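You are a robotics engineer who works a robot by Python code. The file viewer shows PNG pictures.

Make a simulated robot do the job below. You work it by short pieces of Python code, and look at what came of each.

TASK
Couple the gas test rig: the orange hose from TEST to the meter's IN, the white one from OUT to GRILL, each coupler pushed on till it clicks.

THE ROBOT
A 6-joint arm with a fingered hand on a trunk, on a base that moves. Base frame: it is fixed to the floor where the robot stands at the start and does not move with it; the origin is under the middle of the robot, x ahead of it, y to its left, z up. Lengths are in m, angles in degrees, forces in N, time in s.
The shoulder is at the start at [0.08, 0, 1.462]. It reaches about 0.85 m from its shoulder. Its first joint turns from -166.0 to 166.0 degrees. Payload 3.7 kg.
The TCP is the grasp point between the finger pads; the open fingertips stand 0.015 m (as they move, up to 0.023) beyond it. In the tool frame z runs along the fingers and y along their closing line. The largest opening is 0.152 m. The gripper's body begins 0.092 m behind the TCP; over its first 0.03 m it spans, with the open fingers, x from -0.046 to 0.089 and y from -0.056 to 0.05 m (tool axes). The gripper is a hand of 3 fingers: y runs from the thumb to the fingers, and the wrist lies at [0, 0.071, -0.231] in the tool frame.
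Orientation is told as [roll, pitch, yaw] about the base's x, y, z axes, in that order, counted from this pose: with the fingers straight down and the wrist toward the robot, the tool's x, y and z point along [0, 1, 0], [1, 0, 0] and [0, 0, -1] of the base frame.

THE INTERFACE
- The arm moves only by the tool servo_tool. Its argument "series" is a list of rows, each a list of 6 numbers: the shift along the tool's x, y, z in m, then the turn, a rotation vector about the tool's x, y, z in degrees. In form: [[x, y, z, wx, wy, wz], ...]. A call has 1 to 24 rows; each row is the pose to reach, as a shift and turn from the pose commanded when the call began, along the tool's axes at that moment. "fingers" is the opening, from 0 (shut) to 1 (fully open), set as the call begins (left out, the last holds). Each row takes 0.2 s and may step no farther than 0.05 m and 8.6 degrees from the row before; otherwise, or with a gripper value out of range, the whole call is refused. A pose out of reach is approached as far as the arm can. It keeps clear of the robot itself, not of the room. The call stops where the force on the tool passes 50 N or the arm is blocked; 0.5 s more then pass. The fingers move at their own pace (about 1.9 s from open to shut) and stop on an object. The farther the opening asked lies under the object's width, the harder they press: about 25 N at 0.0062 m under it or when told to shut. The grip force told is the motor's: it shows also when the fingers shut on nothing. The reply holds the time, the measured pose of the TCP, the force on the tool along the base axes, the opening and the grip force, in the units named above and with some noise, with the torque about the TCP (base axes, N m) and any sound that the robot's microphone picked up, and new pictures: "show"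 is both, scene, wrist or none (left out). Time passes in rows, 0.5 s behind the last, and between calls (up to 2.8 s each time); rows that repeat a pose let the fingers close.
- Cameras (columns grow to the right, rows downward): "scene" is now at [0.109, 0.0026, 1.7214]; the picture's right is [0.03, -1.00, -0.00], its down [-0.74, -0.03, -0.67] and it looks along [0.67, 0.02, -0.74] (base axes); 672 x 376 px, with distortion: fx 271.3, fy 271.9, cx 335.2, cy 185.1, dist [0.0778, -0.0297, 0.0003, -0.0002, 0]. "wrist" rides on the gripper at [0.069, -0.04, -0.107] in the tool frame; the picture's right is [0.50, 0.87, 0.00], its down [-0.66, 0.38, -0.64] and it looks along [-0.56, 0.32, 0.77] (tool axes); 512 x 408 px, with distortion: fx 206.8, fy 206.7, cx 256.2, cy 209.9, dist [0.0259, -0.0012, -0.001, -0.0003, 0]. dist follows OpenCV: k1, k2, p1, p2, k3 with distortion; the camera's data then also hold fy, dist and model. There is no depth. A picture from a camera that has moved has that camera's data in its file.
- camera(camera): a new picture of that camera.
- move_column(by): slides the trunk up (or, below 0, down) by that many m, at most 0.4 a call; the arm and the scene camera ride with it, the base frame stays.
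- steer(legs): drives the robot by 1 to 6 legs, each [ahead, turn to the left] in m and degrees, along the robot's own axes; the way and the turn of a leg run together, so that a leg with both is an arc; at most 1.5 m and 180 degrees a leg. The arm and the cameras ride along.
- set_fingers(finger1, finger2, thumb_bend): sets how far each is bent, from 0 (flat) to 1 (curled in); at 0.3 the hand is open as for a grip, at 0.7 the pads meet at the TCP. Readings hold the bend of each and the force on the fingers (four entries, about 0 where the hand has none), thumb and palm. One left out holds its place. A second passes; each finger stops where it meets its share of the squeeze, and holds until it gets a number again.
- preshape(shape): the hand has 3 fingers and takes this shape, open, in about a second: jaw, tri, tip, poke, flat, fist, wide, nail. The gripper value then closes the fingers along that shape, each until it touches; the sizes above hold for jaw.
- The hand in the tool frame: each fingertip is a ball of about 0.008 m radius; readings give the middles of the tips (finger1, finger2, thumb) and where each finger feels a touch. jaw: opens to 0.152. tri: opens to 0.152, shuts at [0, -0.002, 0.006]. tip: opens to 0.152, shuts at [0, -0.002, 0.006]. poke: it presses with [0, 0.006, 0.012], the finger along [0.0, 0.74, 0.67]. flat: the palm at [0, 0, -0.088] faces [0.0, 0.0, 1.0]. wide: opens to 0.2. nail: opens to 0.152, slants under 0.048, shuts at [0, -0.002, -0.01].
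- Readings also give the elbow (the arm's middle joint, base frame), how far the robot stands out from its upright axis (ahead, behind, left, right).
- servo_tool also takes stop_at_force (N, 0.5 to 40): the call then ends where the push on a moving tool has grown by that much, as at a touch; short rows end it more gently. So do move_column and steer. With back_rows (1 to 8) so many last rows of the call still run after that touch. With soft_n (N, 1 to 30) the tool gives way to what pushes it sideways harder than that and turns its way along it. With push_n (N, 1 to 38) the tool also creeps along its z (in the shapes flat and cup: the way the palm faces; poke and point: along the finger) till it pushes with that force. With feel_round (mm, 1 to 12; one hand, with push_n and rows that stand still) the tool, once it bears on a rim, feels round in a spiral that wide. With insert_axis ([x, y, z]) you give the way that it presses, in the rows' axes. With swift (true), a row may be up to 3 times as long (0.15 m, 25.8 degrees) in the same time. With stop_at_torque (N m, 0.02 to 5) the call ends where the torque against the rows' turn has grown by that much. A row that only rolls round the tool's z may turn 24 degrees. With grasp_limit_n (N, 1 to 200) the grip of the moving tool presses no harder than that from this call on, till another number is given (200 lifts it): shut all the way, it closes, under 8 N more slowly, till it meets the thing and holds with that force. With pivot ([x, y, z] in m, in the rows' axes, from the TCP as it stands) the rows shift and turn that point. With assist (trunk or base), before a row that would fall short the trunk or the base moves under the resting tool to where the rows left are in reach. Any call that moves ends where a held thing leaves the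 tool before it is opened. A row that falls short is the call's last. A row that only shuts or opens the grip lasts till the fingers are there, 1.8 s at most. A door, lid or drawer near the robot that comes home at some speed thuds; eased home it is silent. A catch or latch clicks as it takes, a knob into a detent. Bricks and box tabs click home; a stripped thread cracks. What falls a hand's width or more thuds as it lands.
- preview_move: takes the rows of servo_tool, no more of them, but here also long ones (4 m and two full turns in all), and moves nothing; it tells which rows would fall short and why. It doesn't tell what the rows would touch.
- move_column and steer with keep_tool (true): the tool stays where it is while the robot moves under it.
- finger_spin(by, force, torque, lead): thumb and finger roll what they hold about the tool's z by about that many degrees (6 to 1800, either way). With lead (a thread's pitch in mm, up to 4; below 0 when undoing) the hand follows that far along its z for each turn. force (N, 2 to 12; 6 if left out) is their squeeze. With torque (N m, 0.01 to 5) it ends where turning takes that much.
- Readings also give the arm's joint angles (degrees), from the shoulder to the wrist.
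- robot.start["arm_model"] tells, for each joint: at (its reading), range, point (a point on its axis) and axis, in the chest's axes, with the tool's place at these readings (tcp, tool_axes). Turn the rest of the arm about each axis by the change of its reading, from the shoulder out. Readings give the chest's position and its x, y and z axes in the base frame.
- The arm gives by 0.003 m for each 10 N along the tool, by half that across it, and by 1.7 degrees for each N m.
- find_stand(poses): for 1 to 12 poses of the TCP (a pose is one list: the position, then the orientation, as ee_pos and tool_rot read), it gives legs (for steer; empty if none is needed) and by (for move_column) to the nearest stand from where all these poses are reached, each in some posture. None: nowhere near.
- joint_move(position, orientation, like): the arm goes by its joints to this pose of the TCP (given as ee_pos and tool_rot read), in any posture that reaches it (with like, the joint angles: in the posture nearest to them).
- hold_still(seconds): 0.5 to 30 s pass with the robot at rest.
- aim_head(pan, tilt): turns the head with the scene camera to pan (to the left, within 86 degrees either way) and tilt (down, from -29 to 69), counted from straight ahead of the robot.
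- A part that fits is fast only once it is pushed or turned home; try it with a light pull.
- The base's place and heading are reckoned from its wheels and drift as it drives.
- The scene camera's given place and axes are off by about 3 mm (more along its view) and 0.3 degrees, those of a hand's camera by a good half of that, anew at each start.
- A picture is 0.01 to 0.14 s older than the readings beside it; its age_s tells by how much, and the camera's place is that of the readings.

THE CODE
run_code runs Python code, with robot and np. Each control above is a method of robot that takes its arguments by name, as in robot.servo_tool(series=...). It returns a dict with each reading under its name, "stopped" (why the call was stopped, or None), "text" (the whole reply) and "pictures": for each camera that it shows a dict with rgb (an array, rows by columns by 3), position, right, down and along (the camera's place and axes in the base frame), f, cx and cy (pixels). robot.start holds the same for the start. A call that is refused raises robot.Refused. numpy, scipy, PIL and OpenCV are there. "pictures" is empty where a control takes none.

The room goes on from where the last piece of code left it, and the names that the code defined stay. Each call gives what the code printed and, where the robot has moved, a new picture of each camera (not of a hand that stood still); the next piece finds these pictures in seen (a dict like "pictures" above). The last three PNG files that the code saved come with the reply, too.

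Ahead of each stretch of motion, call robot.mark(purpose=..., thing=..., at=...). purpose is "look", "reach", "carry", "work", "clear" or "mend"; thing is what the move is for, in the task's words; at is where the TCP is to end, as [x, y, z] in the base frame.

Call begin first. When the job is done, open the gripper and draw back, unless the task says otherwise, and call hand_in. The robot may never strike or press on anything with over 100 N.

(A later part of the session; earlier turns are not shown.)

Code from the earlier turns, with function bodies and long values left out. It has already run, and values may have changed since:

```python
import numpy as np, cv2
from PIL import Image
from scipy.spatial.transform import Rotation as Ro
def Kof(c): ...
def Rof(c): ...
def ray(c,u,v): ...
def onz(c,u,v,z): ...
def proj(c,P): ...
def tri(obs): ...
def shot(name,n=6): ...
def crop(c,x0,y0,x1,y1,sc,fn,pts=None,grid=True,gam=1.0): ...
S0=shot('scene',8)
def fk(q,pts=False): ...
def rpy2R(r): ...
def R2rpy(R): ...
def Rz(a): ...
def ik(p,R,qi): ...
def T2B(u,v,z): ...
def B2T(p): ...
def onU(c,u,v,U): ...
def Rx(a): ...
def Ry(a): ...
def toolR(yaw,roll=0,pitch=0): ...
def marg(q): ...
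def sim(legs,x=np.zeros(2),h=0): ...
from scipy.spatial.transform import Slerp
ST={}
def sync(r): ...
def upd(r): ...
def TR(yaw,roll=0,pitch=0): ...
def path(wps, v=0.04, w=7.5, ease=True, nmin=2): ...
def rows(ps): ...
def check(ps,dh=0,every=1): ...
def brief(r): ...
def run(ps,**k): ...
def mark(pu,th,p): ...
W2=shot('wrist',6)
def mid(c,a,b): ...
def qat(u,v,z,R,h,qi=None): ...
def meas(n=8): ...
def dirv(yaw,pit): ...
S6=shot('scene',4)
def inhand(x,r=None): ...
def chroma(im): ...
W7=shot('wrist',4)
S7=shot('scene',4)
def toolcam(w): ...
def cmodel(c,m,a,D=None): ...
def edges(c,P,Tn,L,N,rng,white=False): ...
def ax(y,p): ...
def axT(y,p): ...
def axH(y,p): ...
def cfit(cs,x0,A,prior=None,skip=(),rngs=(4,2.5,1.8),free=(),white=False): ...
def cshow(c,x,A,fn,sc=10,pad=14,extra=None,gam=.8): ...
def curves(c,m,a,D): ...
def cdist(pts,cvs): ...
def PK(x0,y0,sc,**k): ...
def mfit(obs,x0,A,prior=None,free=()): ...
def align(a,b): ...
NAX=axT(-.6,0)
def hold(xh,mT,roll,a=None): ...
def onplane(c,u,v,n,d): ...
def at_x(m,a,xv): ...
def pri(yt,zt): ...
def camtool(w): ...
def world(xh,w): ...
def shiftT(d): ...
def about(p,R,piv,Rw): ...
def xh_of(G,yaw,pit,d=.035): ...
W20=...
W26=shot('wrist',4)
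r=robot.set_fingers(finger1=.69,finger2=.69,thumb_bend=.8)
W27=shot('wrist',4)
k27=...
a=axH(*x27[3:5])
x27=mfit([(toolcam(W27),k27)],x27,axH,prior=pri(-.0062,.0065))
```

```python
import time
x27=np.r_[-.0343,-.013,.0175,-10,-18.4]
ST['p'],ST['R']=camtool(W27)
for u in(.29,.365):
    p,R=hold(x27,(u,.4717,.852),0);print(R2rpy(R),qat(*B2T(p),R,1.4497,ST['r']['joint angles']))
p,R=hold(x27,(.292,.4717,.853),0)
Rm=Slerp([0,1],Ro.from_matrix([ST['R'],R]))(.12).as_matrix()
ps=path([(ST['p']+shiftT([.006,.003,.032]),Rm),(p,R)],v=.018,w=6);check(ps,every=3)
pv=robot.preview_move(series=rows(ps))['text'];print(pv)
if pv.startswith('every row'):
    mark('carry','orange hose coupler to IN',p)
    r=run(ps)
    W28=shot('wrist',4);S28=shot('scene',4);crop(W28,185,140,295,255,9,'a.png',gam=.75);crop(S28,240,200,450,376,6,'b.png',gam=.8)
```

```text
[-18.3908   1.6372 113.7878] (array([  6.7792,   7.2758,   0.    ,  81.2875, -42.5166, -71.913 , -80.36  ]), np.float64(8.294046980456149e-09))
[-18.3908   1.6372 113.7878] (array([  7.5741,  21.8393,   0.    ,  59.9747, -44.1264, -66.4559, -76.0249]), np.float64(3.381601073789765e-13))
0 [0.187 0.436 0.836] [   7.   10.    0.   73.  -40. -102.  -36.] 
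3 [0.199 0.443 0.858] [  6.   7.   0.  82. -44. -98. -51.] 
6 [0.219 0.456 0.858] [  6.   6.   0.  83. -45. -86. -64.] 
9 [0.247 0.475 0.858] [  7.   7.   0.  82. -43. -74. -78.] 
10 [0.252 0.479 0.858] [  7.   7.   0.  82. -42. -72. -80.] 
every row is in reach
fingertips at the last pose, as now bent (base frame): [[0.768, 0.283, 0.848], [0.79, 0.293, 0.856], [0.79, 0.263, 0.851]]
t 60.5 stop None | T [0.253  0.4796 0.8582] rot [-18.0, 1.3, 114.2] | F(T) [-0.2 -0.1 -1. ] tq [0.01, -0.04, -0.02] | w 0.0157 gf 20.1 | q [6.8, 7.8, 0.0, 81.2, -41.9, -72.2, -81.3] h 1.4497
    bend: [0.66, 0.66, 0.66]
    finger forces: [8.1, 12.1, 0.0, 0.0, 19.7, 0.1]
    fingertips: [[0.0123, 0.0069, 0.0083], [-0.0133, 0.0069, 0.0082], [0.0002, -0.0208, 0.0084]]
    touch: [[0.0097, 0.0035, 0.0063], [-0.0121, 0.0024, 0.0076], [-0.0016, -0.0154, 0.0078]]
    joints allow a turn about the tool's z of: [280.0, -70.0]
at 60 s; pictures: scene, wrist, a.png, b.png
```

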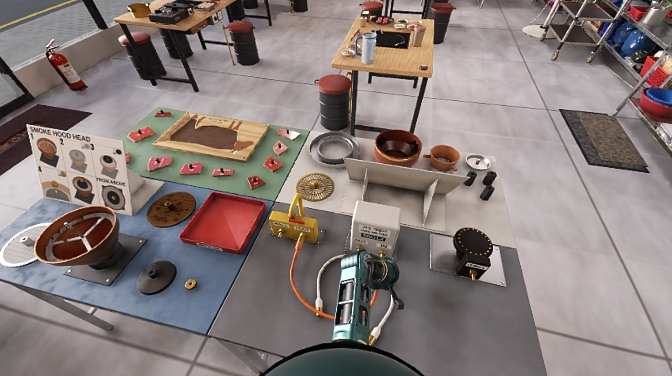

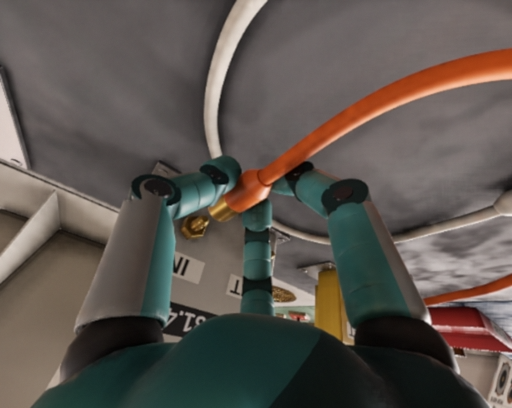

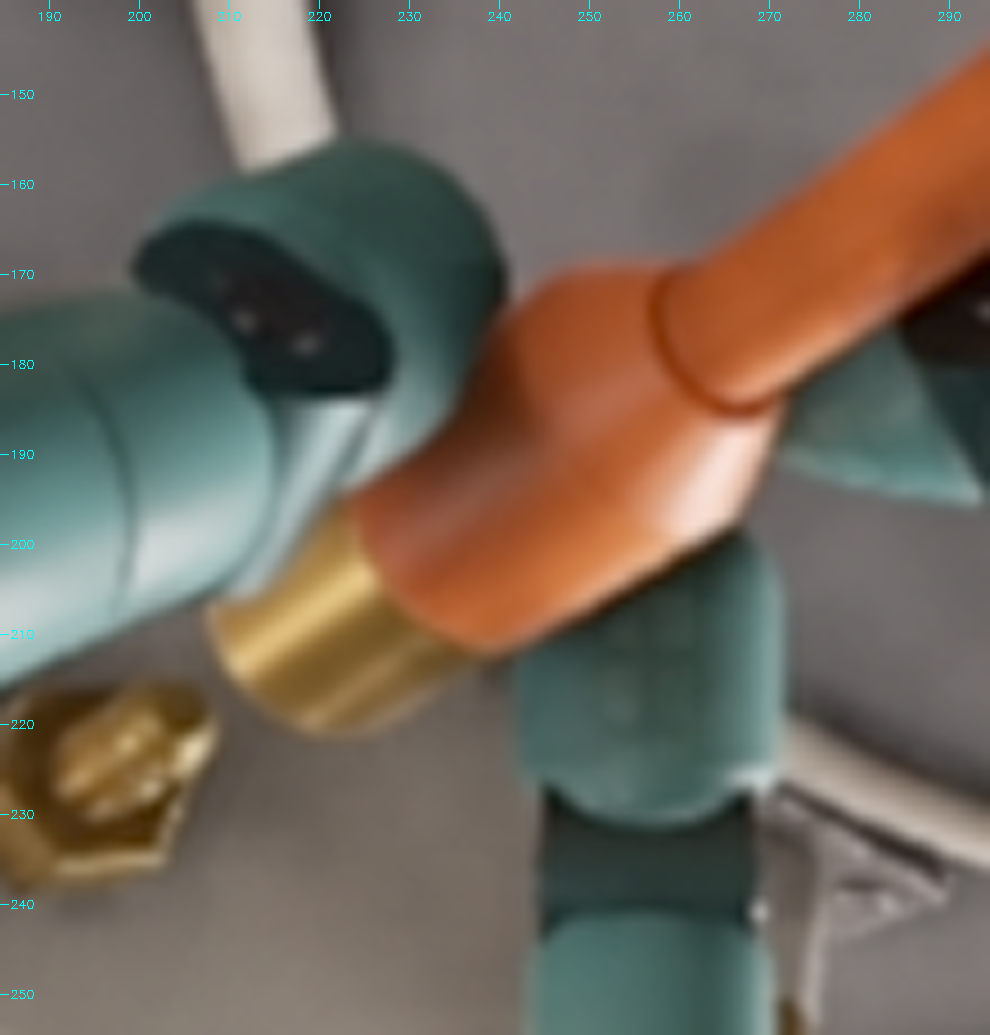

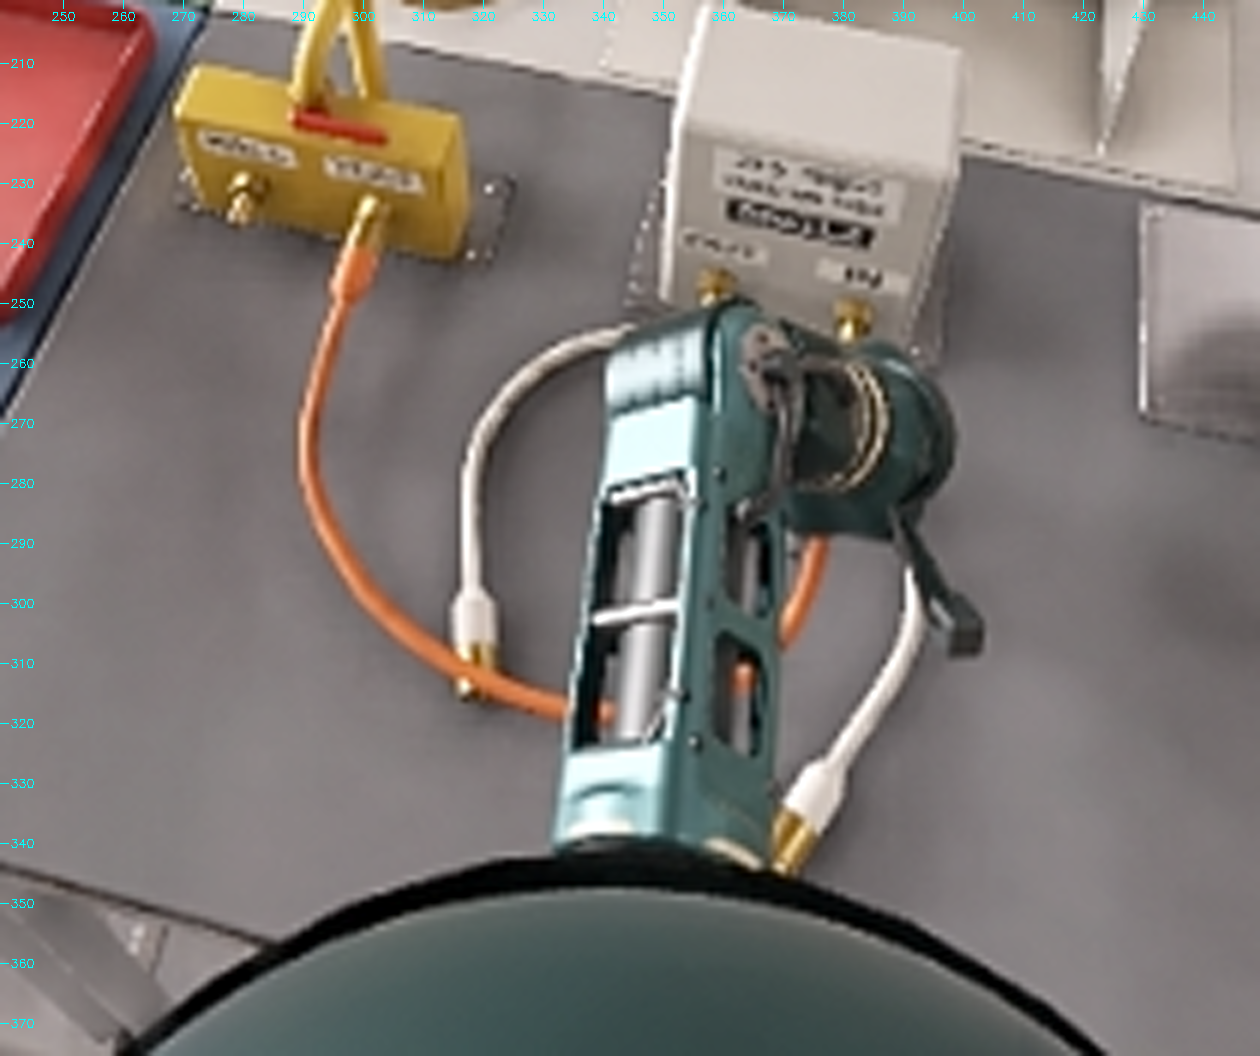

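```python
k28=PK(185,140,9,m=[(205,625),(228,680),(275,722),(330,738),(385,722)],j=[(352,505),(375,565),(425,622),(480,653),(525,645)],r=[(665,290),(660,335),(690,385),(740,410),(775,400)],b=[(720,540),(640,585),(555,630)],s=[(465,680),(425,702)])
x28=mfit([(toolcam(W28),k28)],x27,axH);print(world(x28,W28))
x28=mfit([(toolcam(W28),k28)],x27,axH,prior=pri(-.0065,.0058));print(world(x28,W28))
for n,o in dict(tip=[(W27,324.4,296),(W20,317.5,251.3),(W28,205.1,217.5)],ball=[(W2,292.8,285.3),(W7,268.6,73.7),(W27,324.6,297.5),(W28,202.7,220.7)]).items():
    p,e=tri(o);print(n,B2T(p),e)
crop(W28,172,200,232,250,16,'a.png',pts=proj(W28,[T2B(.317,.4717,.852),T2B(.34,.4715,.852),T2B(*world(x28,W28)[0])]),gam=.7)
```

```text
mouth [-0.0352 -0.0134  0.0172] yaw -11.8 pitch -16.7 [] rms 0.36
(array([0.2933, 0.4732, 0.8527]), array([-2.0765,  1.1406]))
mouth [-0.0345 -0.0135  0.0165] yaw -11.6 pitch -17.0 [] rms 0.34
(array([0.2925, 0.4729, 0.8531]), array([-1.8468,  0.7749]))
tip [0.318  0.4723 0.8514] [0.0012 0.0014 0.0005]
ball [0.321  0.4714 0.8528] [0.0006 0.0009 0.0003 0.0006]
at 60 s; pictures: a.png
```

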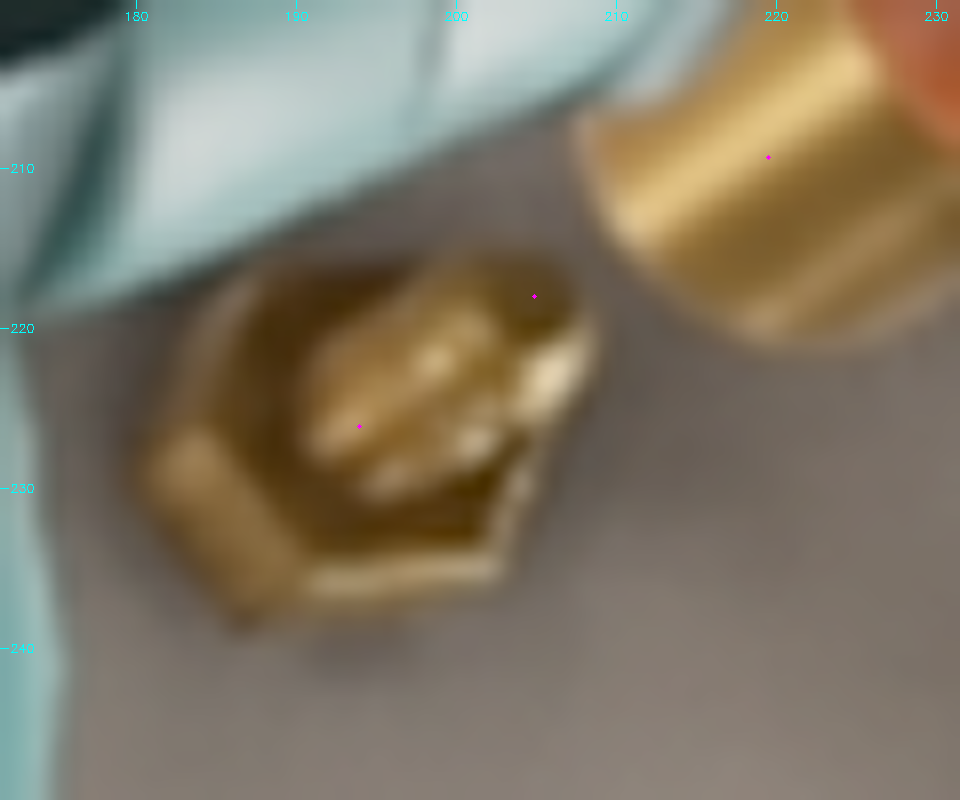

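```python
m,ang=world(x28,W28)
p,R=about(ST['p'],ST['R'],T2B(*m),Rz(1.2));p1=p+shiftT(np.array([.311,.4718,.8521])-m-[.0004,.0002,-.0002]);p2=p1+NAX*.018
ps=[(ST['p']+(p1-ST['p'])*k/4,R) for k in range(1,5)]+[(p1+(p2-p1)*k/4,R) for k in range(1,5)]
mark('work','orange hose coupler onto IN',p2)
r=run(ps,stop_at_force=6)
W29=shot('wrist',4);crop(W29,185,140,295,255,9,'a.png',gam=.75);print(world(x28,W29))
```

```text
t 62.5 stop None | T [0.2877 0.4779 0.8578] rot [-17.9, 1.2, 115.3] | F(T) [-2.8  1.3 -1.5] tq [-0.01, 0.0, 0.03] | w 0.0157 gf 20.6 | q [7.7, 14.0, 0.0, 72.4, -42.0, -69.1, -81.1] h 1.449
    bend: [0.66, 0.66, 0.66]
    finger forces: [7.8, 14.2, 0.1, 0.1, 19.5, 0.0]
    fingertips: [[0.0123, 0.0069, 0.0083], [-0.0133, 0.0069, 0.0082], [0.0002, -0.0208, 0.0084]]
    touch: [[0.0107, 0.0032, 0.0064], [-0.0119, 0.0018, 0.0064], [-0.0008, -0.0159, 0.008]]
    joints allow a turn about the tool's z of: [280.0, -60.0]
(array([0.3279, 0.4731, 0.8512]), array([-0.807 ,  0.7767]))
at 62 s; pictures: scene, wrist, a.png
```

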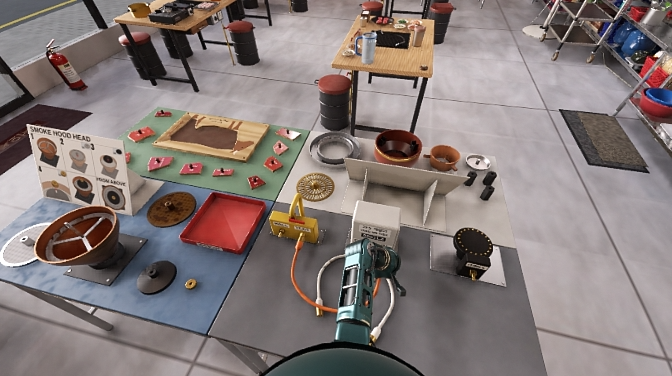

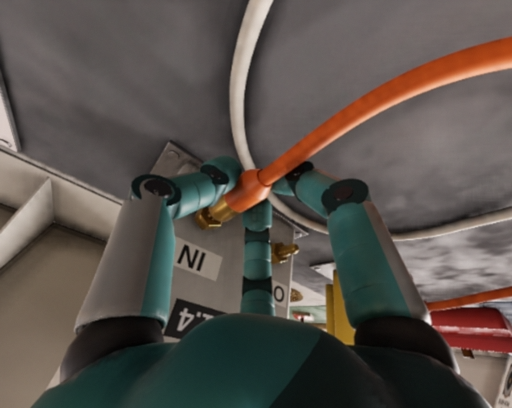

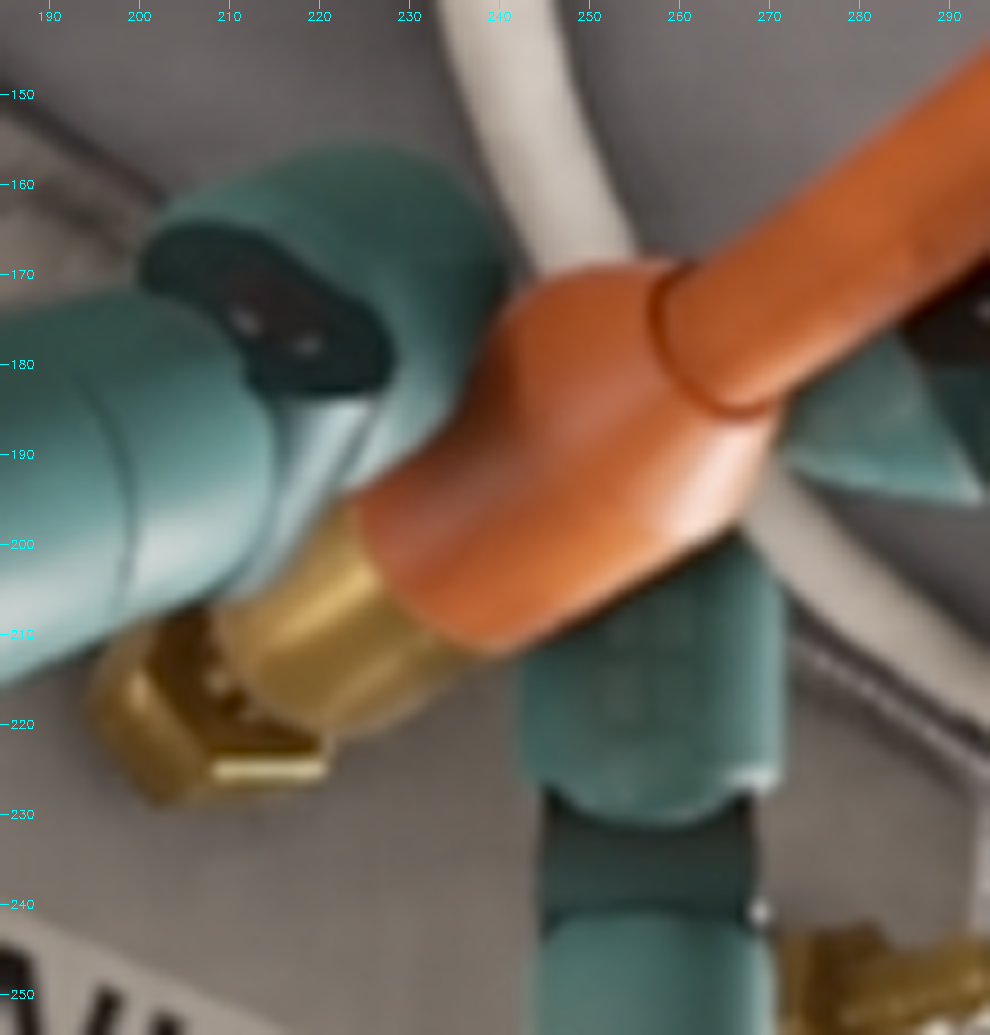

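```python
ia=[float(v) for v in ST['R'].T@NAX]
p0=ST['p']+shiftT([0,.0004,-.0003])
mark('work','orange hose coupler onto IN',ST['p']+NAX*.011)
r=run([(p0,ST['R'])]*9,push_n=30,insert_axis=ia)
W30=shot('wrist',4);crop(W30,185,140,295,255,9,'a.png',gam=.75);print(world(x28,W30))
```

```text
t 64.8 stop None | T [0.3105 0.4794 0.851 ] rot [-16.6, 1.0, 114.9] | F(T) [-20.3   4.5  -7.2] tq [0.1, 0.03, -0.12] | w 0.0114 gf 22.0 | q [7.8, 19.8, 0.0, 62.5, -42.7, -67.1, -78.9] h 1.4488
    mean force: [-18.35, -0.79, 0.06]
    bend: [0.68, 0.68, 0.66]
    finger forces: [8.1, 16.1, 0.0, 0.0, 19.5, 0.0]
    fingertips: [[0.0107, 0.0057, 0.0064], [-0.0092, 0.0064, 0.0064], [-0.0002, -0.0184, 0.0082]]
    touch: [[0.0135, 0.0037, -0.0025], [-0.0086, 0.0009, 0.0038], [-0.002, -0.0159, 0.002]]
    joints allow a turn about the tool's z of: [280.0, -70.0]
    heard: snap
(array([0.3489, 0.4728, 0.8444]), array([-1.1056, -0.5221]))
at 65 s; pictures: scene, wrist, a.png
```

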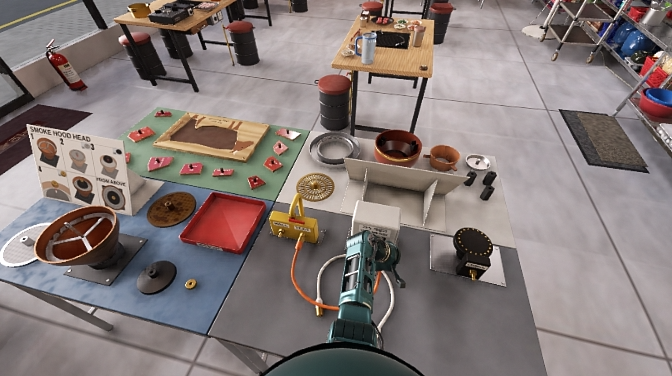

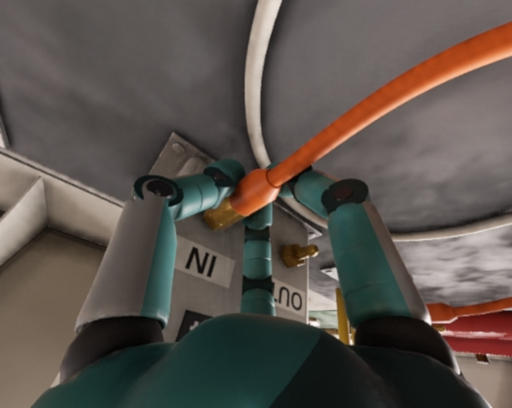

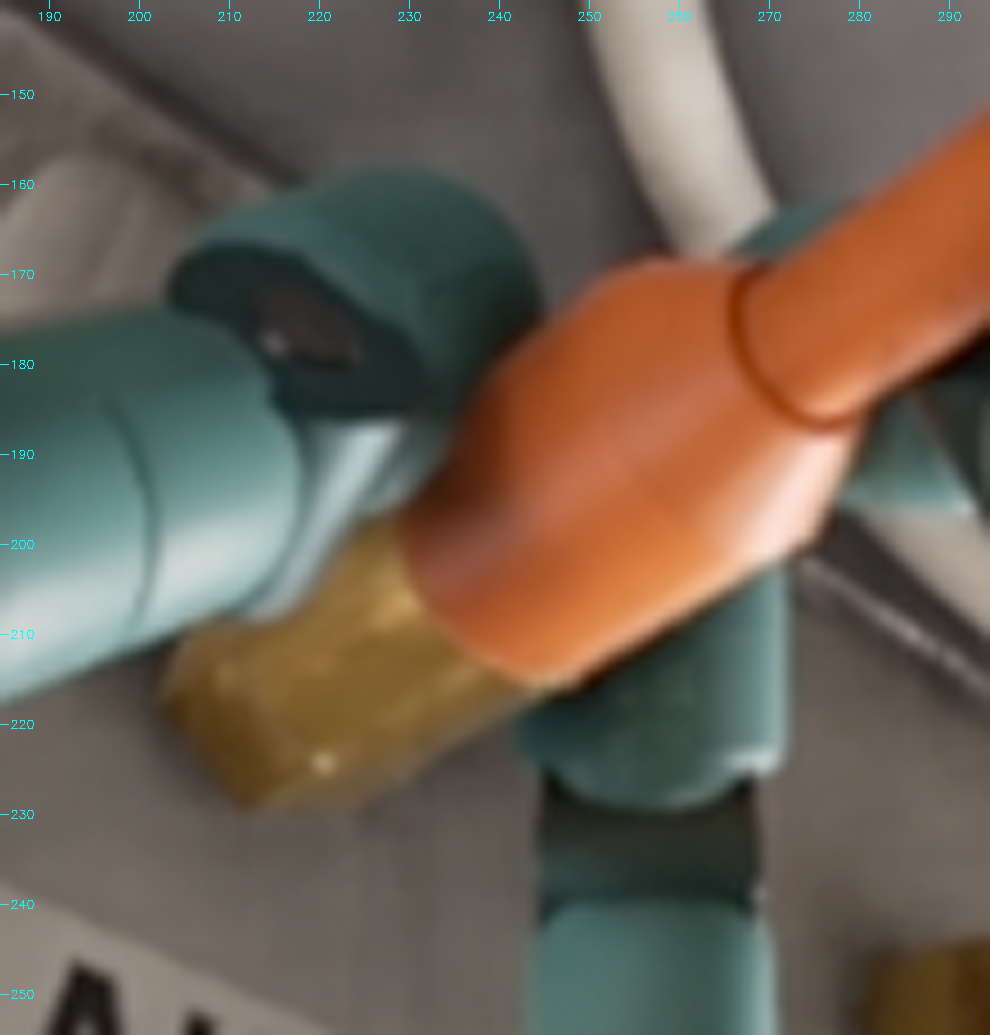

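```python
p0=ST['p'].copy()
mark('work','orange hose coupler on IN, light pull',p0-NAX*.003)
r=run([(p0-NAX*.0042*k,ST['R']) for k in range(1,6)])
W31=shot('wrist',4);crop(W31,185,140,295,255,7,'a.png',gam=.75)
```

```text
t 66.3 stop None | T [0.3065 0.4784 0.8532] rot [-18.1, 1.0, 115.2] | F(T) [  9.3  -1.1 -13.1] tq [0.04, 0.15, 0.03] | w 0.0102 gf 13.6 | q [7.9, 17.0, 0.0, 67.1, -42.5, -67.0, -79.4] h 1.4505
    bend: [0.68, 0.67, 0.67]
    finger forces: [2.2, 8.4, 0.1, 0.0, 15.4, 0.1]
    fingertips: [[0.0098, 0.0054, 0.0079], [-0.0118, 0.0071, 0.0068], [0.0, -0.0162, 0.0082]]
    touch: [[0.0119, 0.0035, -0.0001], [-0.0113, 0.0025, 0.0047], [-0.0023, -0.0139, 0.0028]]
    joints allow a turn about the tool's z of: [280.0, -60.0]
at 66 s; pictures: scene, wrist, a.png
```

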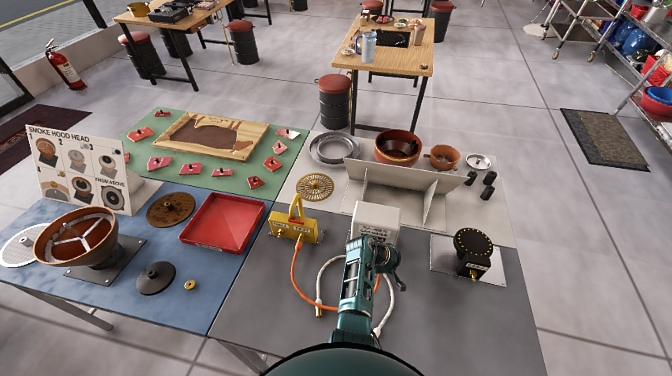

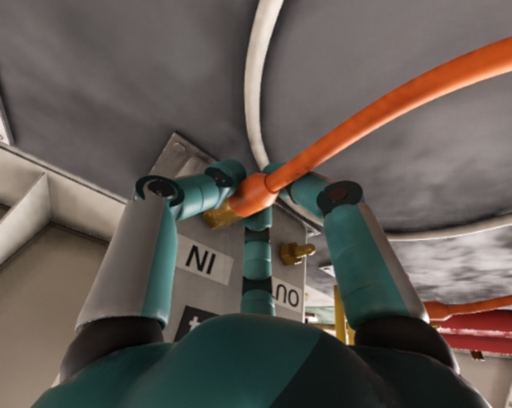

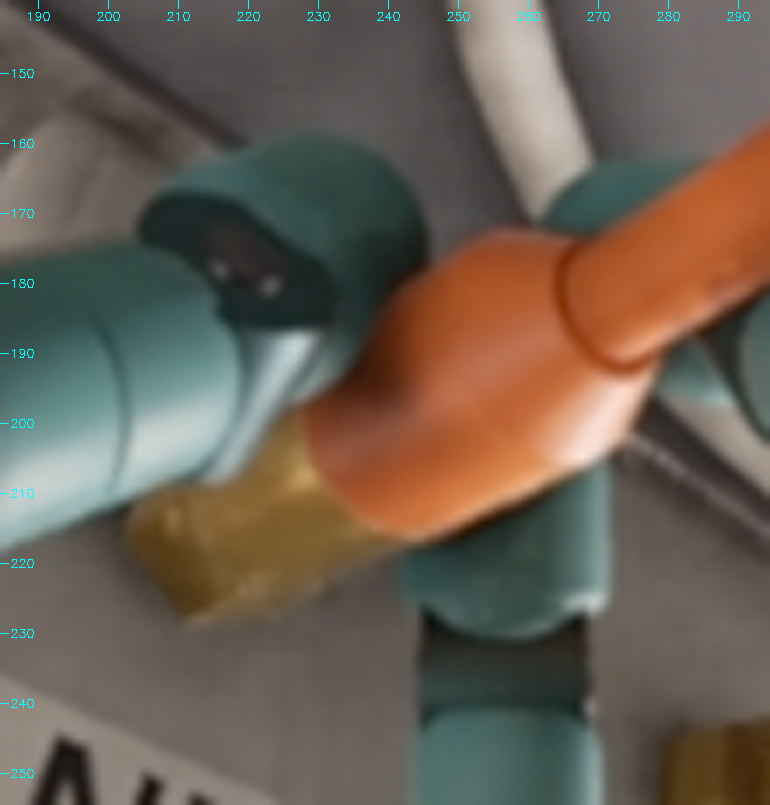

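```python
R=ST['R'];p0=ST['p']+R@np.array([0,.003,0])
p1=p0+R@np.array([.012,0,-.06])
mark('clear','orange hose coupler on IN',p1)
r=run([(p0,R),(p0,R)]+[(p0+(p1-p0)*k,R) for k in(.1,.35,.7,1)],fingers=.40)
W32=shot('wrist',4);S32=shot('scene',6);crop(S32,260,200,450,376,6,'b.png',gam=.8);crop(W32,0,0,512,408,2,'a.png',gam=.8)
```

```text
t 68.0 stop None | T [0.2699 0.4755 0.9097] rot [-18.0, 1.2, 115.2] | F(T) [ 0.   0.5 -0.5] tq [0.04, -0.01, -0.03] | w 0.0623 gf 0.1 | q [7.9, 9.9, 0.0, 89.4, -39.6, -78.6, -89.9] h 1.4491
    bend: [0.54, 0.54, 0.54]
    finger forces: [0.1, 0.0, 0.0, 0.0, 0.0, 0.1]
    fingertips: [[0.0344, 0.0194, 0.0054], [-0.0343, 0.02, 0.0061], [0.0011, -0.0385, 0.0064]]
    joints allow a turn about the tool's z of: [70.0, -60.0]
at 68 s; pictures: scene, wrist, b.png, a.png
```

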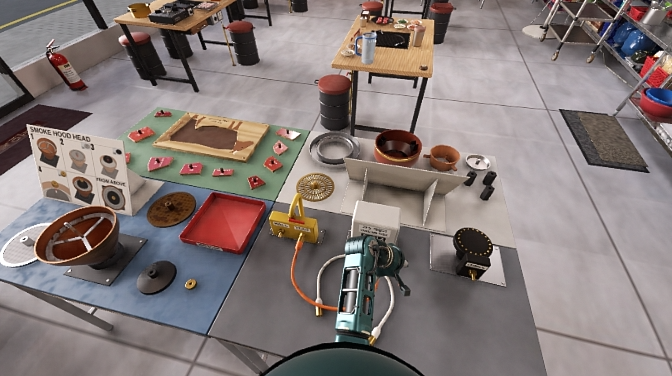

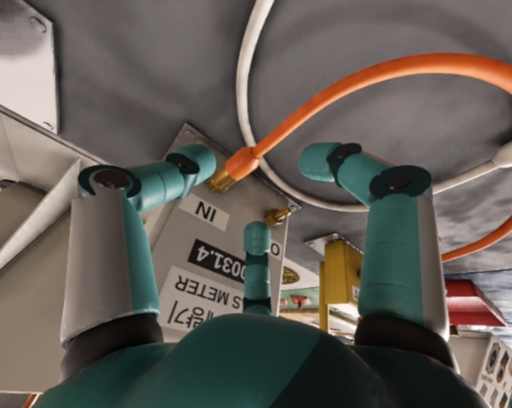

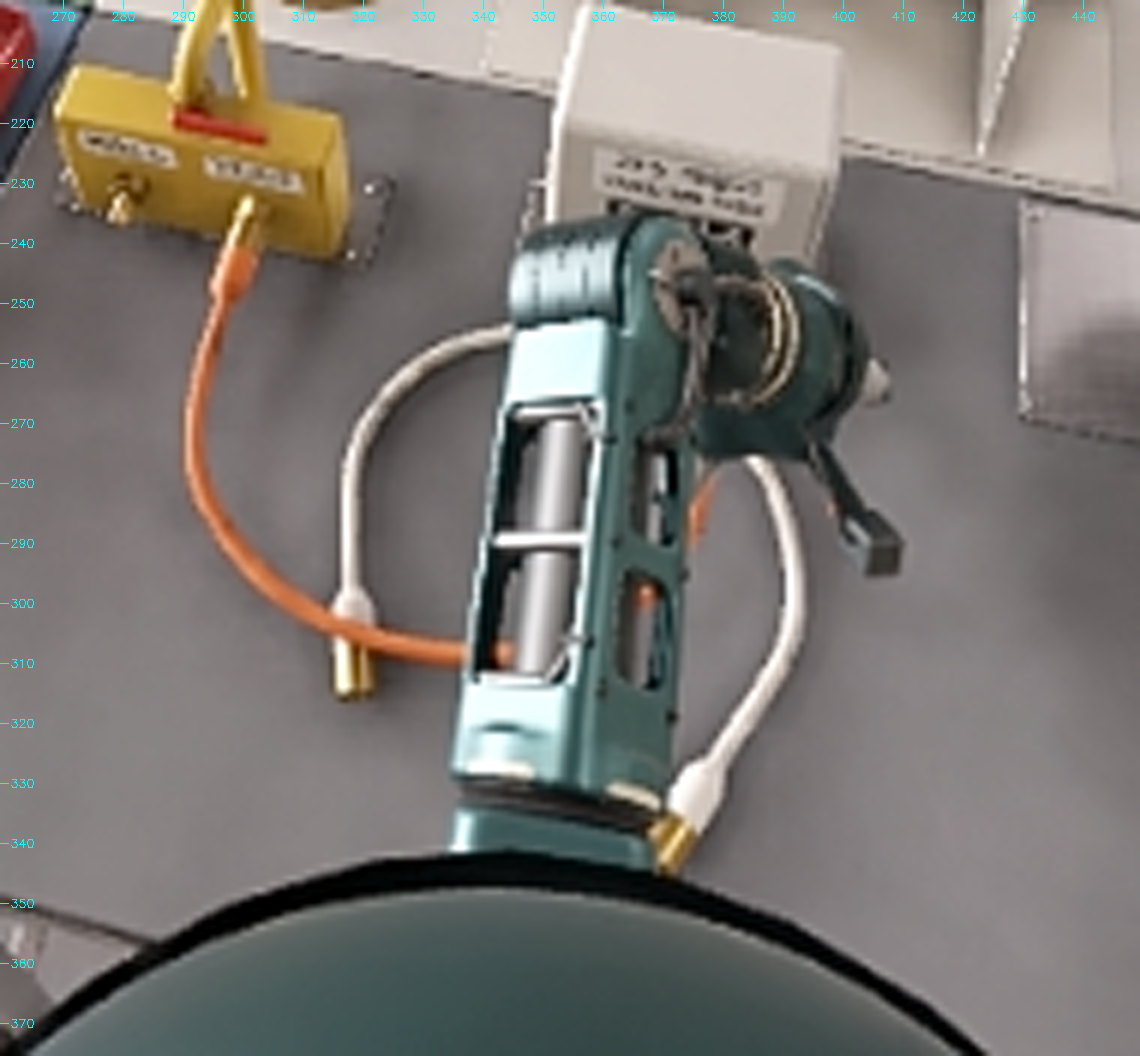

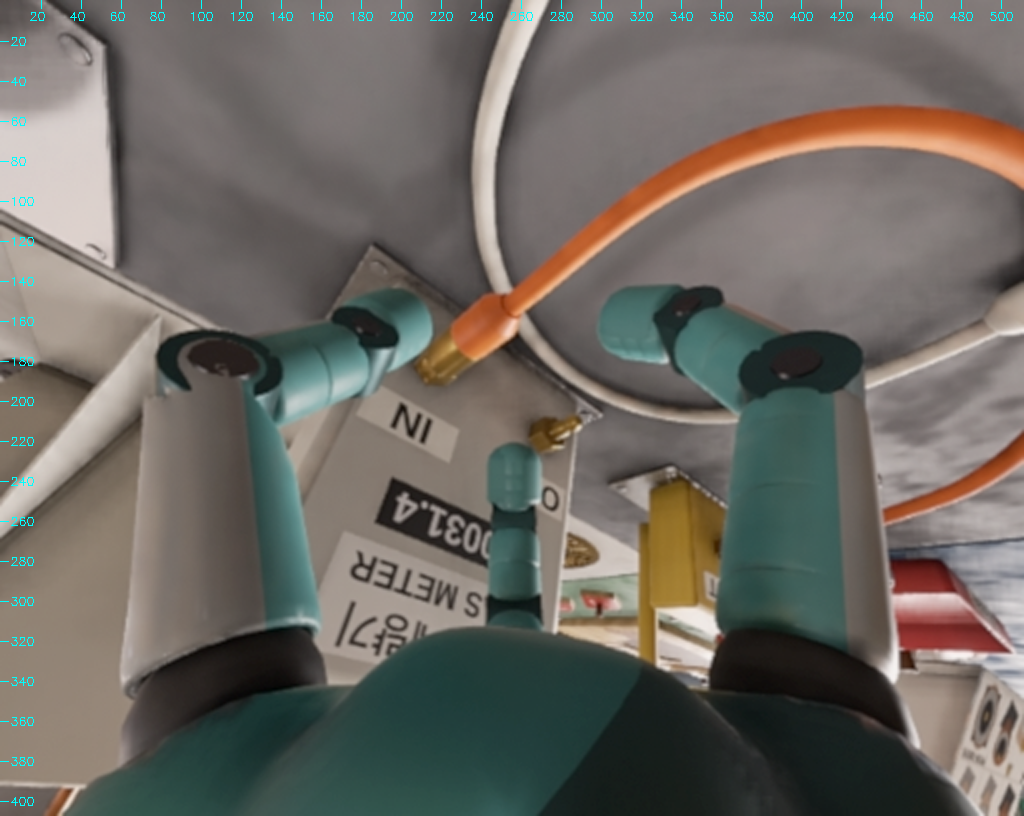

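```python
from scipy.interpolate import splprep,splev
def trace(c,px,z,bias=(0,0)):
    return np.array([B2T(onz(c,u,v,z))-[bias[0],bias[1],0] for u,v in px])
def resample(P,n):
    tck,u=splprep(P.T,s=2e-6*len(P),k=3);Q=np.array(splev(np.linspace(0,1,400),tck)).T
    s=np.r_[0,np.cumsum(np.linalg.norm(np.diff(Q,axis=0),axis=1))]
    return np.array([np.interp(np.linspace(0,s[-1],n+1),s,Q[:,k]) for k in range(3)]).T,s[-1]
wpx=[(318,226),(316.6,218),(314,211.5),(309,205.5),(301,201.3),(290,199.5),(279,199.8),(267,202),(255,206.5),(244,213.7),(238,222),(235.3,232),(235,241)]
opx=[(304,215.5),(305,224),(308.5,234),(315,240.3),(324,244),(335,245),(348,243.3),(359,238),(366.5,230),(369,220),(367.3,211),(364.5,204.8)]
WR,LW=resample(trace(S0,wpx,.805),20);OR_,LO=resample(trace(S0,opx,.805),20);print(LW,LO,WR[[0,10,20]],OR_[[0,10,20]])
wnow=[(379,327.5),(385,318),(390.5,308),(392,297),(389.5,284),(384,273),(373,262),(359,256),(345,255),(332,259.5),(322.5,268.5),(318,280),(318,297.5)]
WN,L2=resample(trace(S32,wnow,.805,(.0045,.002)),20);print(L2,WN[::4])
# orange height: match scene ray with wrist curve
for (u,v) in[(335,308.5),(367,298.5),(376,286)]:
    for z in(.825,.835,.845,.855):
        P=onz(S32,u,v,z)-shiftT([.0045,.002,0]);print((u,v),z,B2T(P),proj(W32,P))
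crop(S0,220,185,385,265,8,'a.png',pts=np.array(wpx+opx))
```

```text
0.5429182048857407 0.4917693816451731 [[0.1452 0.3142 0.805 ]
 [0.3185 0.4704 0.805 ]
 [0.1511 0.6321 0.805 ]] [[0.2098 0.3598 0.805 ]
 [0.042  0.2338 0.805 ]
 [0.2077 0.1013 0.805 ]]
0.5458665116088761 [[0.1209 0.4524 0.805 ]
 [0.2215 0.4211 0.805 ]
 [0.3131 0.4751 0.805 ]
 [0.3323 0.5793 0.805 ]
 [0.2663 0.6608 0.805 ]
 [0.1616 0.6521 0.805 ]]
(335, 308.5) 0.825 [0.1355 0.5898 0.825 ] [[550.8601  99.058 ]]
(335, 308.5) 0.835 [0.1324 0.589  0.835 ] [[570.3775 102.6952]]
(335, 308.5) 0.845 [0.1292 0.5883 0.845 ] [[592.8053 106.8445]]
(335, 308.5) 0.855 [0.126  0.5875 0.855 ] [[618.8427 111.6301]]
(367, 298.5) 0.825 [0.1876 0.498  0.825 ] [[389.039   58.7425]]
(367, 298.5) 0.835 [0.1838 0.4983 0.835 ] [[399.2977  60.4086]]
(367, 298.5) 0.845 [0.18   0.4986 0.845 ] [[411.0399  62.2936]]
(367, 298.5) 0.855 [0.1762 0.4989 0.855 ] [[424.6173  64.4451]]
(376, 286) 0.825 [0.2334 0.4752 0.825 ] [[306.6667  89.0431]]
(376, 286) 0.835 [0.2291 0.4758 0.835 ] [[311.4836  91.8986]]
(376, 286) 0.845 [0.2248 0.4763 0.845 ] [[316.8887  95.0961]]
(376, 286) 0.855 [0.2204 0.4769 0.855 ] [[322.9974  98.7014]]
at 68 s; pictures: a.png
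```

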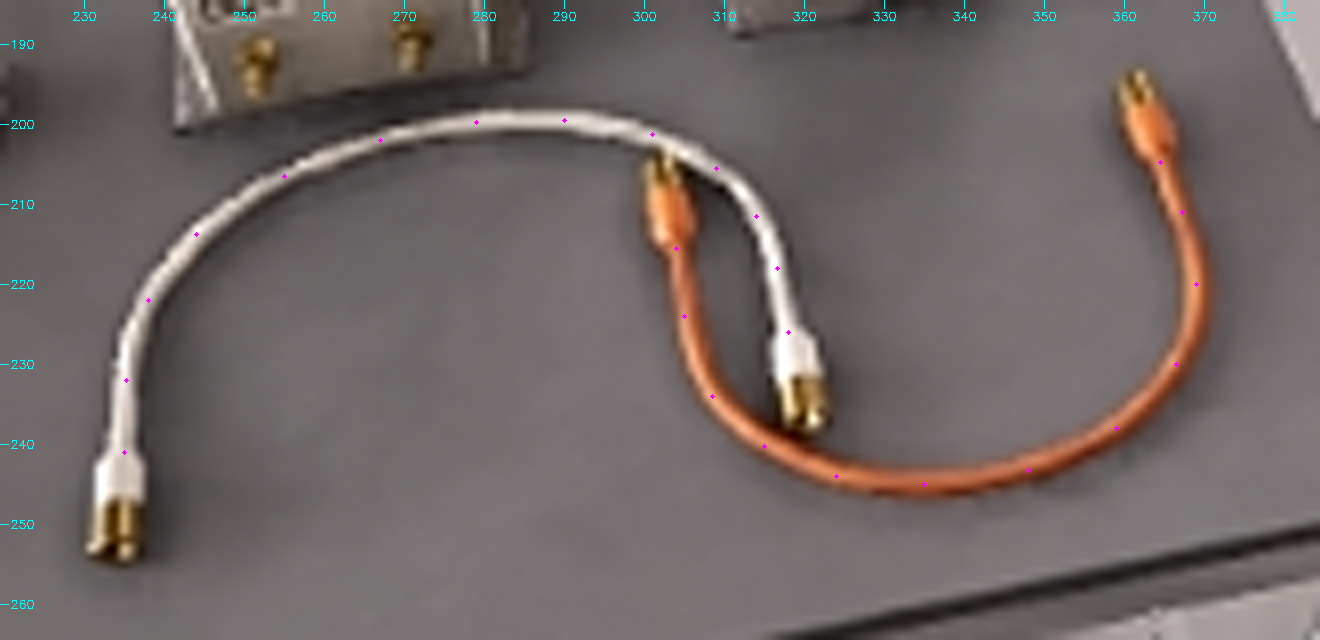

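```python
def frames(P):
    d=np.diff(P,axis=0);d[:,2]=0;a=np.arctan2(d[:,1],d[:,0]);return Ro.from_euler('z',a[:,None]).as_matrix()
def skew(v):
    S=np.zeros(v.shape[:-1]+(3,3));S[...,0,1]=-v[...,2];S[...,0,2]=v[...,1];S[...,1,0]=v[...,2];S[...,1,2]=-v[...,0];S[...,2,0]=-v[...,1];S[...,2,1]=v[...,0];return S
class Rod:
    def __init__(s,rest,now,EI=.018,gj=.77,w=.8,Wc=.35,mu=.6,obst=None):
        ext=lambda F:np.concatenate([F[:1],F,F[-1:]])
        F=ext(frames(rest.copy()));s.Q=np.einsum('nji,njk->nik',F[:-1],F[1:]);s.R=ext(frames(now.copy()))
        l=np.linalg.norm(np.diff(rest,axis=0),axis=1).mean();n=len(s.R);s.n=n
        s.L=np.r_[.053,[l]*(n-2),.053];s.K=np.array([gj,1,1])*EI/l
        s.W=np.r_[0,0,[w*l]*(n-3),Wc/2,Wc/2];s.rad=np.r_[0,0,[.0055]*(n-3),.0105,.0105];s.mu=mu
        s.x0=np.r_[now[0,:2],.8108]-s.R[0][:,0]*.053;s.N=s.W.copy();s.obst=obst;s.X=s.nodes(s.R)
    def nodes(s,R): return s.x0+np.vstack([np.zeros(3),np.cumsum(R[:,:,0]*s.L[:,None],0)])
    def cont(s,X):
        C=[];on=(X[:,0]>0)&(X[:,1]>0)&(X[:,2]>.77)&(s.rad>0)
        for k in np.where(on&(X[:,2]-s.rad<.8))[0]: C.append((k,0.,np.array([0,0,1.]),.8-X[k,2]+s.rad[k],1))
        for (v0,v1,zt) in[(.41,.61,.99),(.14,.21,.92),(.7,.9,.9)]:
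            for k in np.where((X[:,1]>v0)&(X[:,1]<v1)&(X[:,2]<zt)&(X[:,0]+s.rad>.35)&(s.rad>0))[0]: C.append((k,0.,np.array([-1.,0,0]),X[k,0]+s.rad[k]-.35,0))
        if s.obst is not None:
            ts=np.arange(6)/6;Y=(X[1:-1,None]*(1-ts[None,:,None])+X[2:,None]*ts[None,:,None]).reshape(-1,3)
            d,i=s.obst.query(Y);rr=np.repeat(np.maximum(s.rad[1:-1],.0055),6)+.007
            for j in np.where(d<rr)[0]: C.append((1+j//6,ts[j%6],(Y[j]-s.obst.data[i[j]])/max(d[j],1e-6),rr[j]-d[j],0))
        return C
    def E(s,R,Xp,der=False):
        X=s.nodes(R);n=s.n;kc=1500.
        th=Ro.from_matrix(np.einsum('nji,njk,nlk->nil',R[:-1],R[1:],s.Q)).as_rotvec()
        D=(X-Xp)[:,:2];dn=np.sqrt((D*D).sum(1)+1e-8);C=s.cont(X)
        e=.5*(th*th*s.K).sum()+s.W@X[:,2]+s.mu*s.N@dn+sum(.5*kc*c[3]**2 for c in C)
        if not der: return e
        J=np.zeros((n+1,3,n,3));S=-skew(R[:,:,0]*s.L[:,None])
        for i in range(n): J[i+1:,:,i,:]=S[i]
        J=J.reshape(n+1,3,3*n);g=s.W@J[:,2];wf=s.mu*s.N/dn
        Jt=J[:,:2].reshape(-1,3*n);w2=np.repeat(wf,2);g=g+(w2*D.ravel())@Jt;H=(Jt.T*w2)@Jt
        Nn=np.zeros(n+1);s.fo=0
        for k,t,nn,pen,tab in C:
            j=nn@(J[k]*(1-t)+(J[k+1]*t if t else 0));g=g-kc*pen*j;H+=kc*np.outer(j,j)
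            if tab: Nn[k]+=kc*pen
            else: s.fo+=kc*pen
        for j in range(n-1):
            T=skew(th[j]);A=(np.eye(3)-T/2+T@T/12)@R[j].T;gg=A.T@(s.K*th[j]);HH=A.T@(s.K[:,None]*A);a=slice(3*j,3*j+3);b=slice(3*j+3,3*j+6)
            g[b]+=gg;g[a]-=gg;H[a,a]+=HH;H[b,b]+=HH;H[a,b]-=HH;H[b,a]-=HH
        s.M=s.K*th[0];return e,g[3:],H[3:,3:],Nn
    def step(s,m,Rc,it=25):
        # m: mouth, Rc: frame whose x points from the mouth to the hose
        Xp=s.X.copy();s.x0=np.array(m,float);s.R[0]=Rc
        for k in range(it):
            e,g,H,Nn=s.E(s.R,Xp,True)
            if k>3: s.N=.6*s.N+.4*np.minimum(Nn,1.);e,g,H,Nn=s.E(s.R,Xp,True)
            d=-np.linalg.solve(H+.004*np.eye(len(g)),g);d*=min(1,.06/abs(d).max());a=1.
            for _ in range(10):
                R=s.R.copy();R[1:]=Ro.from_rotvec(a*d.reshape(-1,3)).as_matrix()@R[1:]
                if s.E(R,Xp)<e: s.R=R;break
                a*=.4
        s.X=s.nodes(s.R)
    def go(s,keys,ds=.012):
        # keys: (u,v,z,heading,pitch up,roll)
        out=[]
        for a,b in zip(keys[:-1],keys[1:]):
            a=np.array(a,float);b=np.array(b,float);n=int(max(np.linalg.norm(b[:3]-a[:3])/ds,abs(b[3:]-a[3:]).max()/5))+1;mm=0;fo=0
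            for t in np.arange(1,n+1)/n:
                k=a+(b-a)*t;s.step(k[:3],Rz(k[3])@Ry(-k[4])@Rx(k[5])@Rz(180));mm=max(mm,np.linalg.norm(s.M));fo=max(fo,s.fo)
            e=s.X[-1]-s.X[-2];out.append(s.X.copy())
            print(b,'far mouth',s.X[-1].round(3),'head %.0f'%np.degrees(np.arctan2(e[1],e[0])),'up %.2f'%s.R[-1][2,2],'M',s.M.round(2),'max %.2f'%mm,'obst %.1f'%fo)
        return out
print('seen far mouths',B2T(onz(S6,489.5,319,.812)),B2T(onz(S7,477.5,328.5,.812)))
t0=time.time()
ko=[(.26,.355,.811,-2,0,0),(.255,.36,.86,-2,0,0),(.237,.424,.985,0,5,0),(.265,.485,1.127,0,31,0),(.277,.62,1.12,12,34,0),(.272,.737,1.05,12,26,12),(.268,.77,.972,0,7,22),(.288,.766,.86,-3,10,26)]
for EI,mu in[(.018,.6),(.018,1.),(.008,.8)]:
    print(EI,mu);rod=Rod(OR_,OR_,EI=EI,mu=mu);o=rod.go(ko);print(time.time()-t0)
    im=crop(S7,250,190,560,376,4,None,pts=np.vstack([proj(S7,[T2B(*x) for x in o[2]])]))
    if mu==1.: Image.fromarray(im).save('a.png');crop(S6,250,190,560,376,4,'b.png',pts=proj(S6,[T2B(*x) for x in o[1]]))
```

```text
seen far mouths [0.2323 0.1278 0.812 ] [0.1955 0.1662 0.812 ]
0.018 0.6
[ 0.255  0.36   0.86  -2.     0.     0.   ] far mouth [0.26  0.112 0.814] head 12 up 0.99 M [-0.02  0.02 -0.02] max 0.04 obst 0.0
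[0.237 0.424 0.985 0.    5.    0.   ] far mouth [0.247 0.144 0.81 ] head -6 up 0.83 M [-0.04  0.04  0.  ] max 0.06 obst 0.0
[ 0.265  0.485  1.127  0.    31.     0.   ] far mouth [0.249 0.222 0.81 ] head -27 up 0.56 M [-0.05  0.03 -0.04] max 0.07 obst 0.0
[ 0.277  0.62   1.12  12.    34.     0.   ] far mouth [0.296 0.333 0.81 ] head -23 up 0.60 M [-0.05  0.03 -0.05] max 0.07 obst 0.0
[ 0.272  0.737  1.05  12.    26.    12.   ] far mouth [0.316 0.433 0.815] head -12 up 0.76 M [-0.03  0.02 -0.02] max 0.07 obst 0.0
[ 0.268  0.77   0.972  0.     7.    22.   ] far mouth [0.307 0.495 0.817] head -3 up 0.86 M [-0.02  0.02  0.02] max 0.04 obst 0.0
[ 0.288  0.766  0.86  -3.    10.    26.   ] far mouth [0.306 0.512 0.811] head 10 up 1.00 M [ 0.03 -0.   -0.02] max 0.03 obst 0.0
10.571597337722778
0.018 1.0
[ 0.255  0.36   0.86  -2.     0.     0.   ] far mouth [0.26  0.112 0.814] head 12 up 0.99 M [-0.02  0.02 -0.02] max 0.04 obst 0.0
[0.237 0.424 0.985 0.    5.    0.   ] far mouth [0.248 0.128 0.81 ] head -10 up 0.83 M [-0.05  0.04  0.01] max 0.06 obst 0.0
[ 0.265  0.485  1.127  0.    31.     0.   ] far mouth [0.24  0.209 0.81 ] head -32 up 0.56 M [-0.05  0.03 -0.04] max 0.07 obst 0.0
[ 0.277  0.62   1.12  12.    34.     0.   ] far mouth [0.269 0.309 0.81 ] head -32 up 0.60 M [-0.04  0.03 -0.05] max 0.07 obst 0.0
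[ 0.272  0.737  1.05  12.    26.    12.   ] far mouth [0.29  0.404 0.814] head -21 up 0.77 M [-0.02  0.03 -0.02] max 0.07 obst 0.0
[ 0.268  0.77   0.972  0.     7.    22.   ] far mouth [0.285 0.459 0.817] head -13 up 0.85 M [-0.01  0.03  0.03] max 0.04 obst 0.0
[ 0.288  0.766  0.86  -3.    10.    26.   ] far mouth [0.288 0.478 0.811] head -1 up 1.00 M [ 0.03 -0.   -0.02] max 0.03 obst 0.0
20.829578399658203
0.008 0.8
[ 0.255  0.36   0.86  -2.     0.     0.   ] far mouth [0.26  0.112 0.811] head 12 up 1.00 M [-0.01  0.02 -0.01] max 0.02 obst 0.0
[0.237 0.424 0.985 0.    5.    0.   ] far mouth [0.257 0.084 0.81 ] head -21 up 0.85 M [-0.02  0.04  0.02] max 0.05 obst 0.0
[ 0.265  0.485  1.127  0.    31.     0.   ] far mouth [0.227 0.162 0.81 ] head -49 up 0.51 M [-0.02  0.03 -0.01] max 0.05 obst 0.0
[ 0.277  0.62   1.12  12.    34.     0.   ] far mouth [0.229 0.259 0.81 ] head -53 up 0.56 M [-0.02  0.03 -0.01] max 0.04 obst 0.0
[ 0.272  0.737  1.05  12.    26.    12.   ] far mouth [0.24  0.347 0.815] head -45 up 0.72 M [-0.01  0.02  0.  ] max 0.03 obst 0.0
[ 0.268  0.77   0.972  0.     7.    22.   ] far mouth [0.244 0.397 0.816] head -33 up 0.86 M [-0.01  0.02  0.03] max 0.04 obst 0.0
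[ 0.288  0.766  0.86  -3.    10.    26.   ] far mouth [0.25  0.409 0.81 ] head -22 up 1.00 M [0.01 0.   0.  ] max 0.03 obst 0.0
31.764997720718384
at 68 s; pictures: a.png, b.png
```

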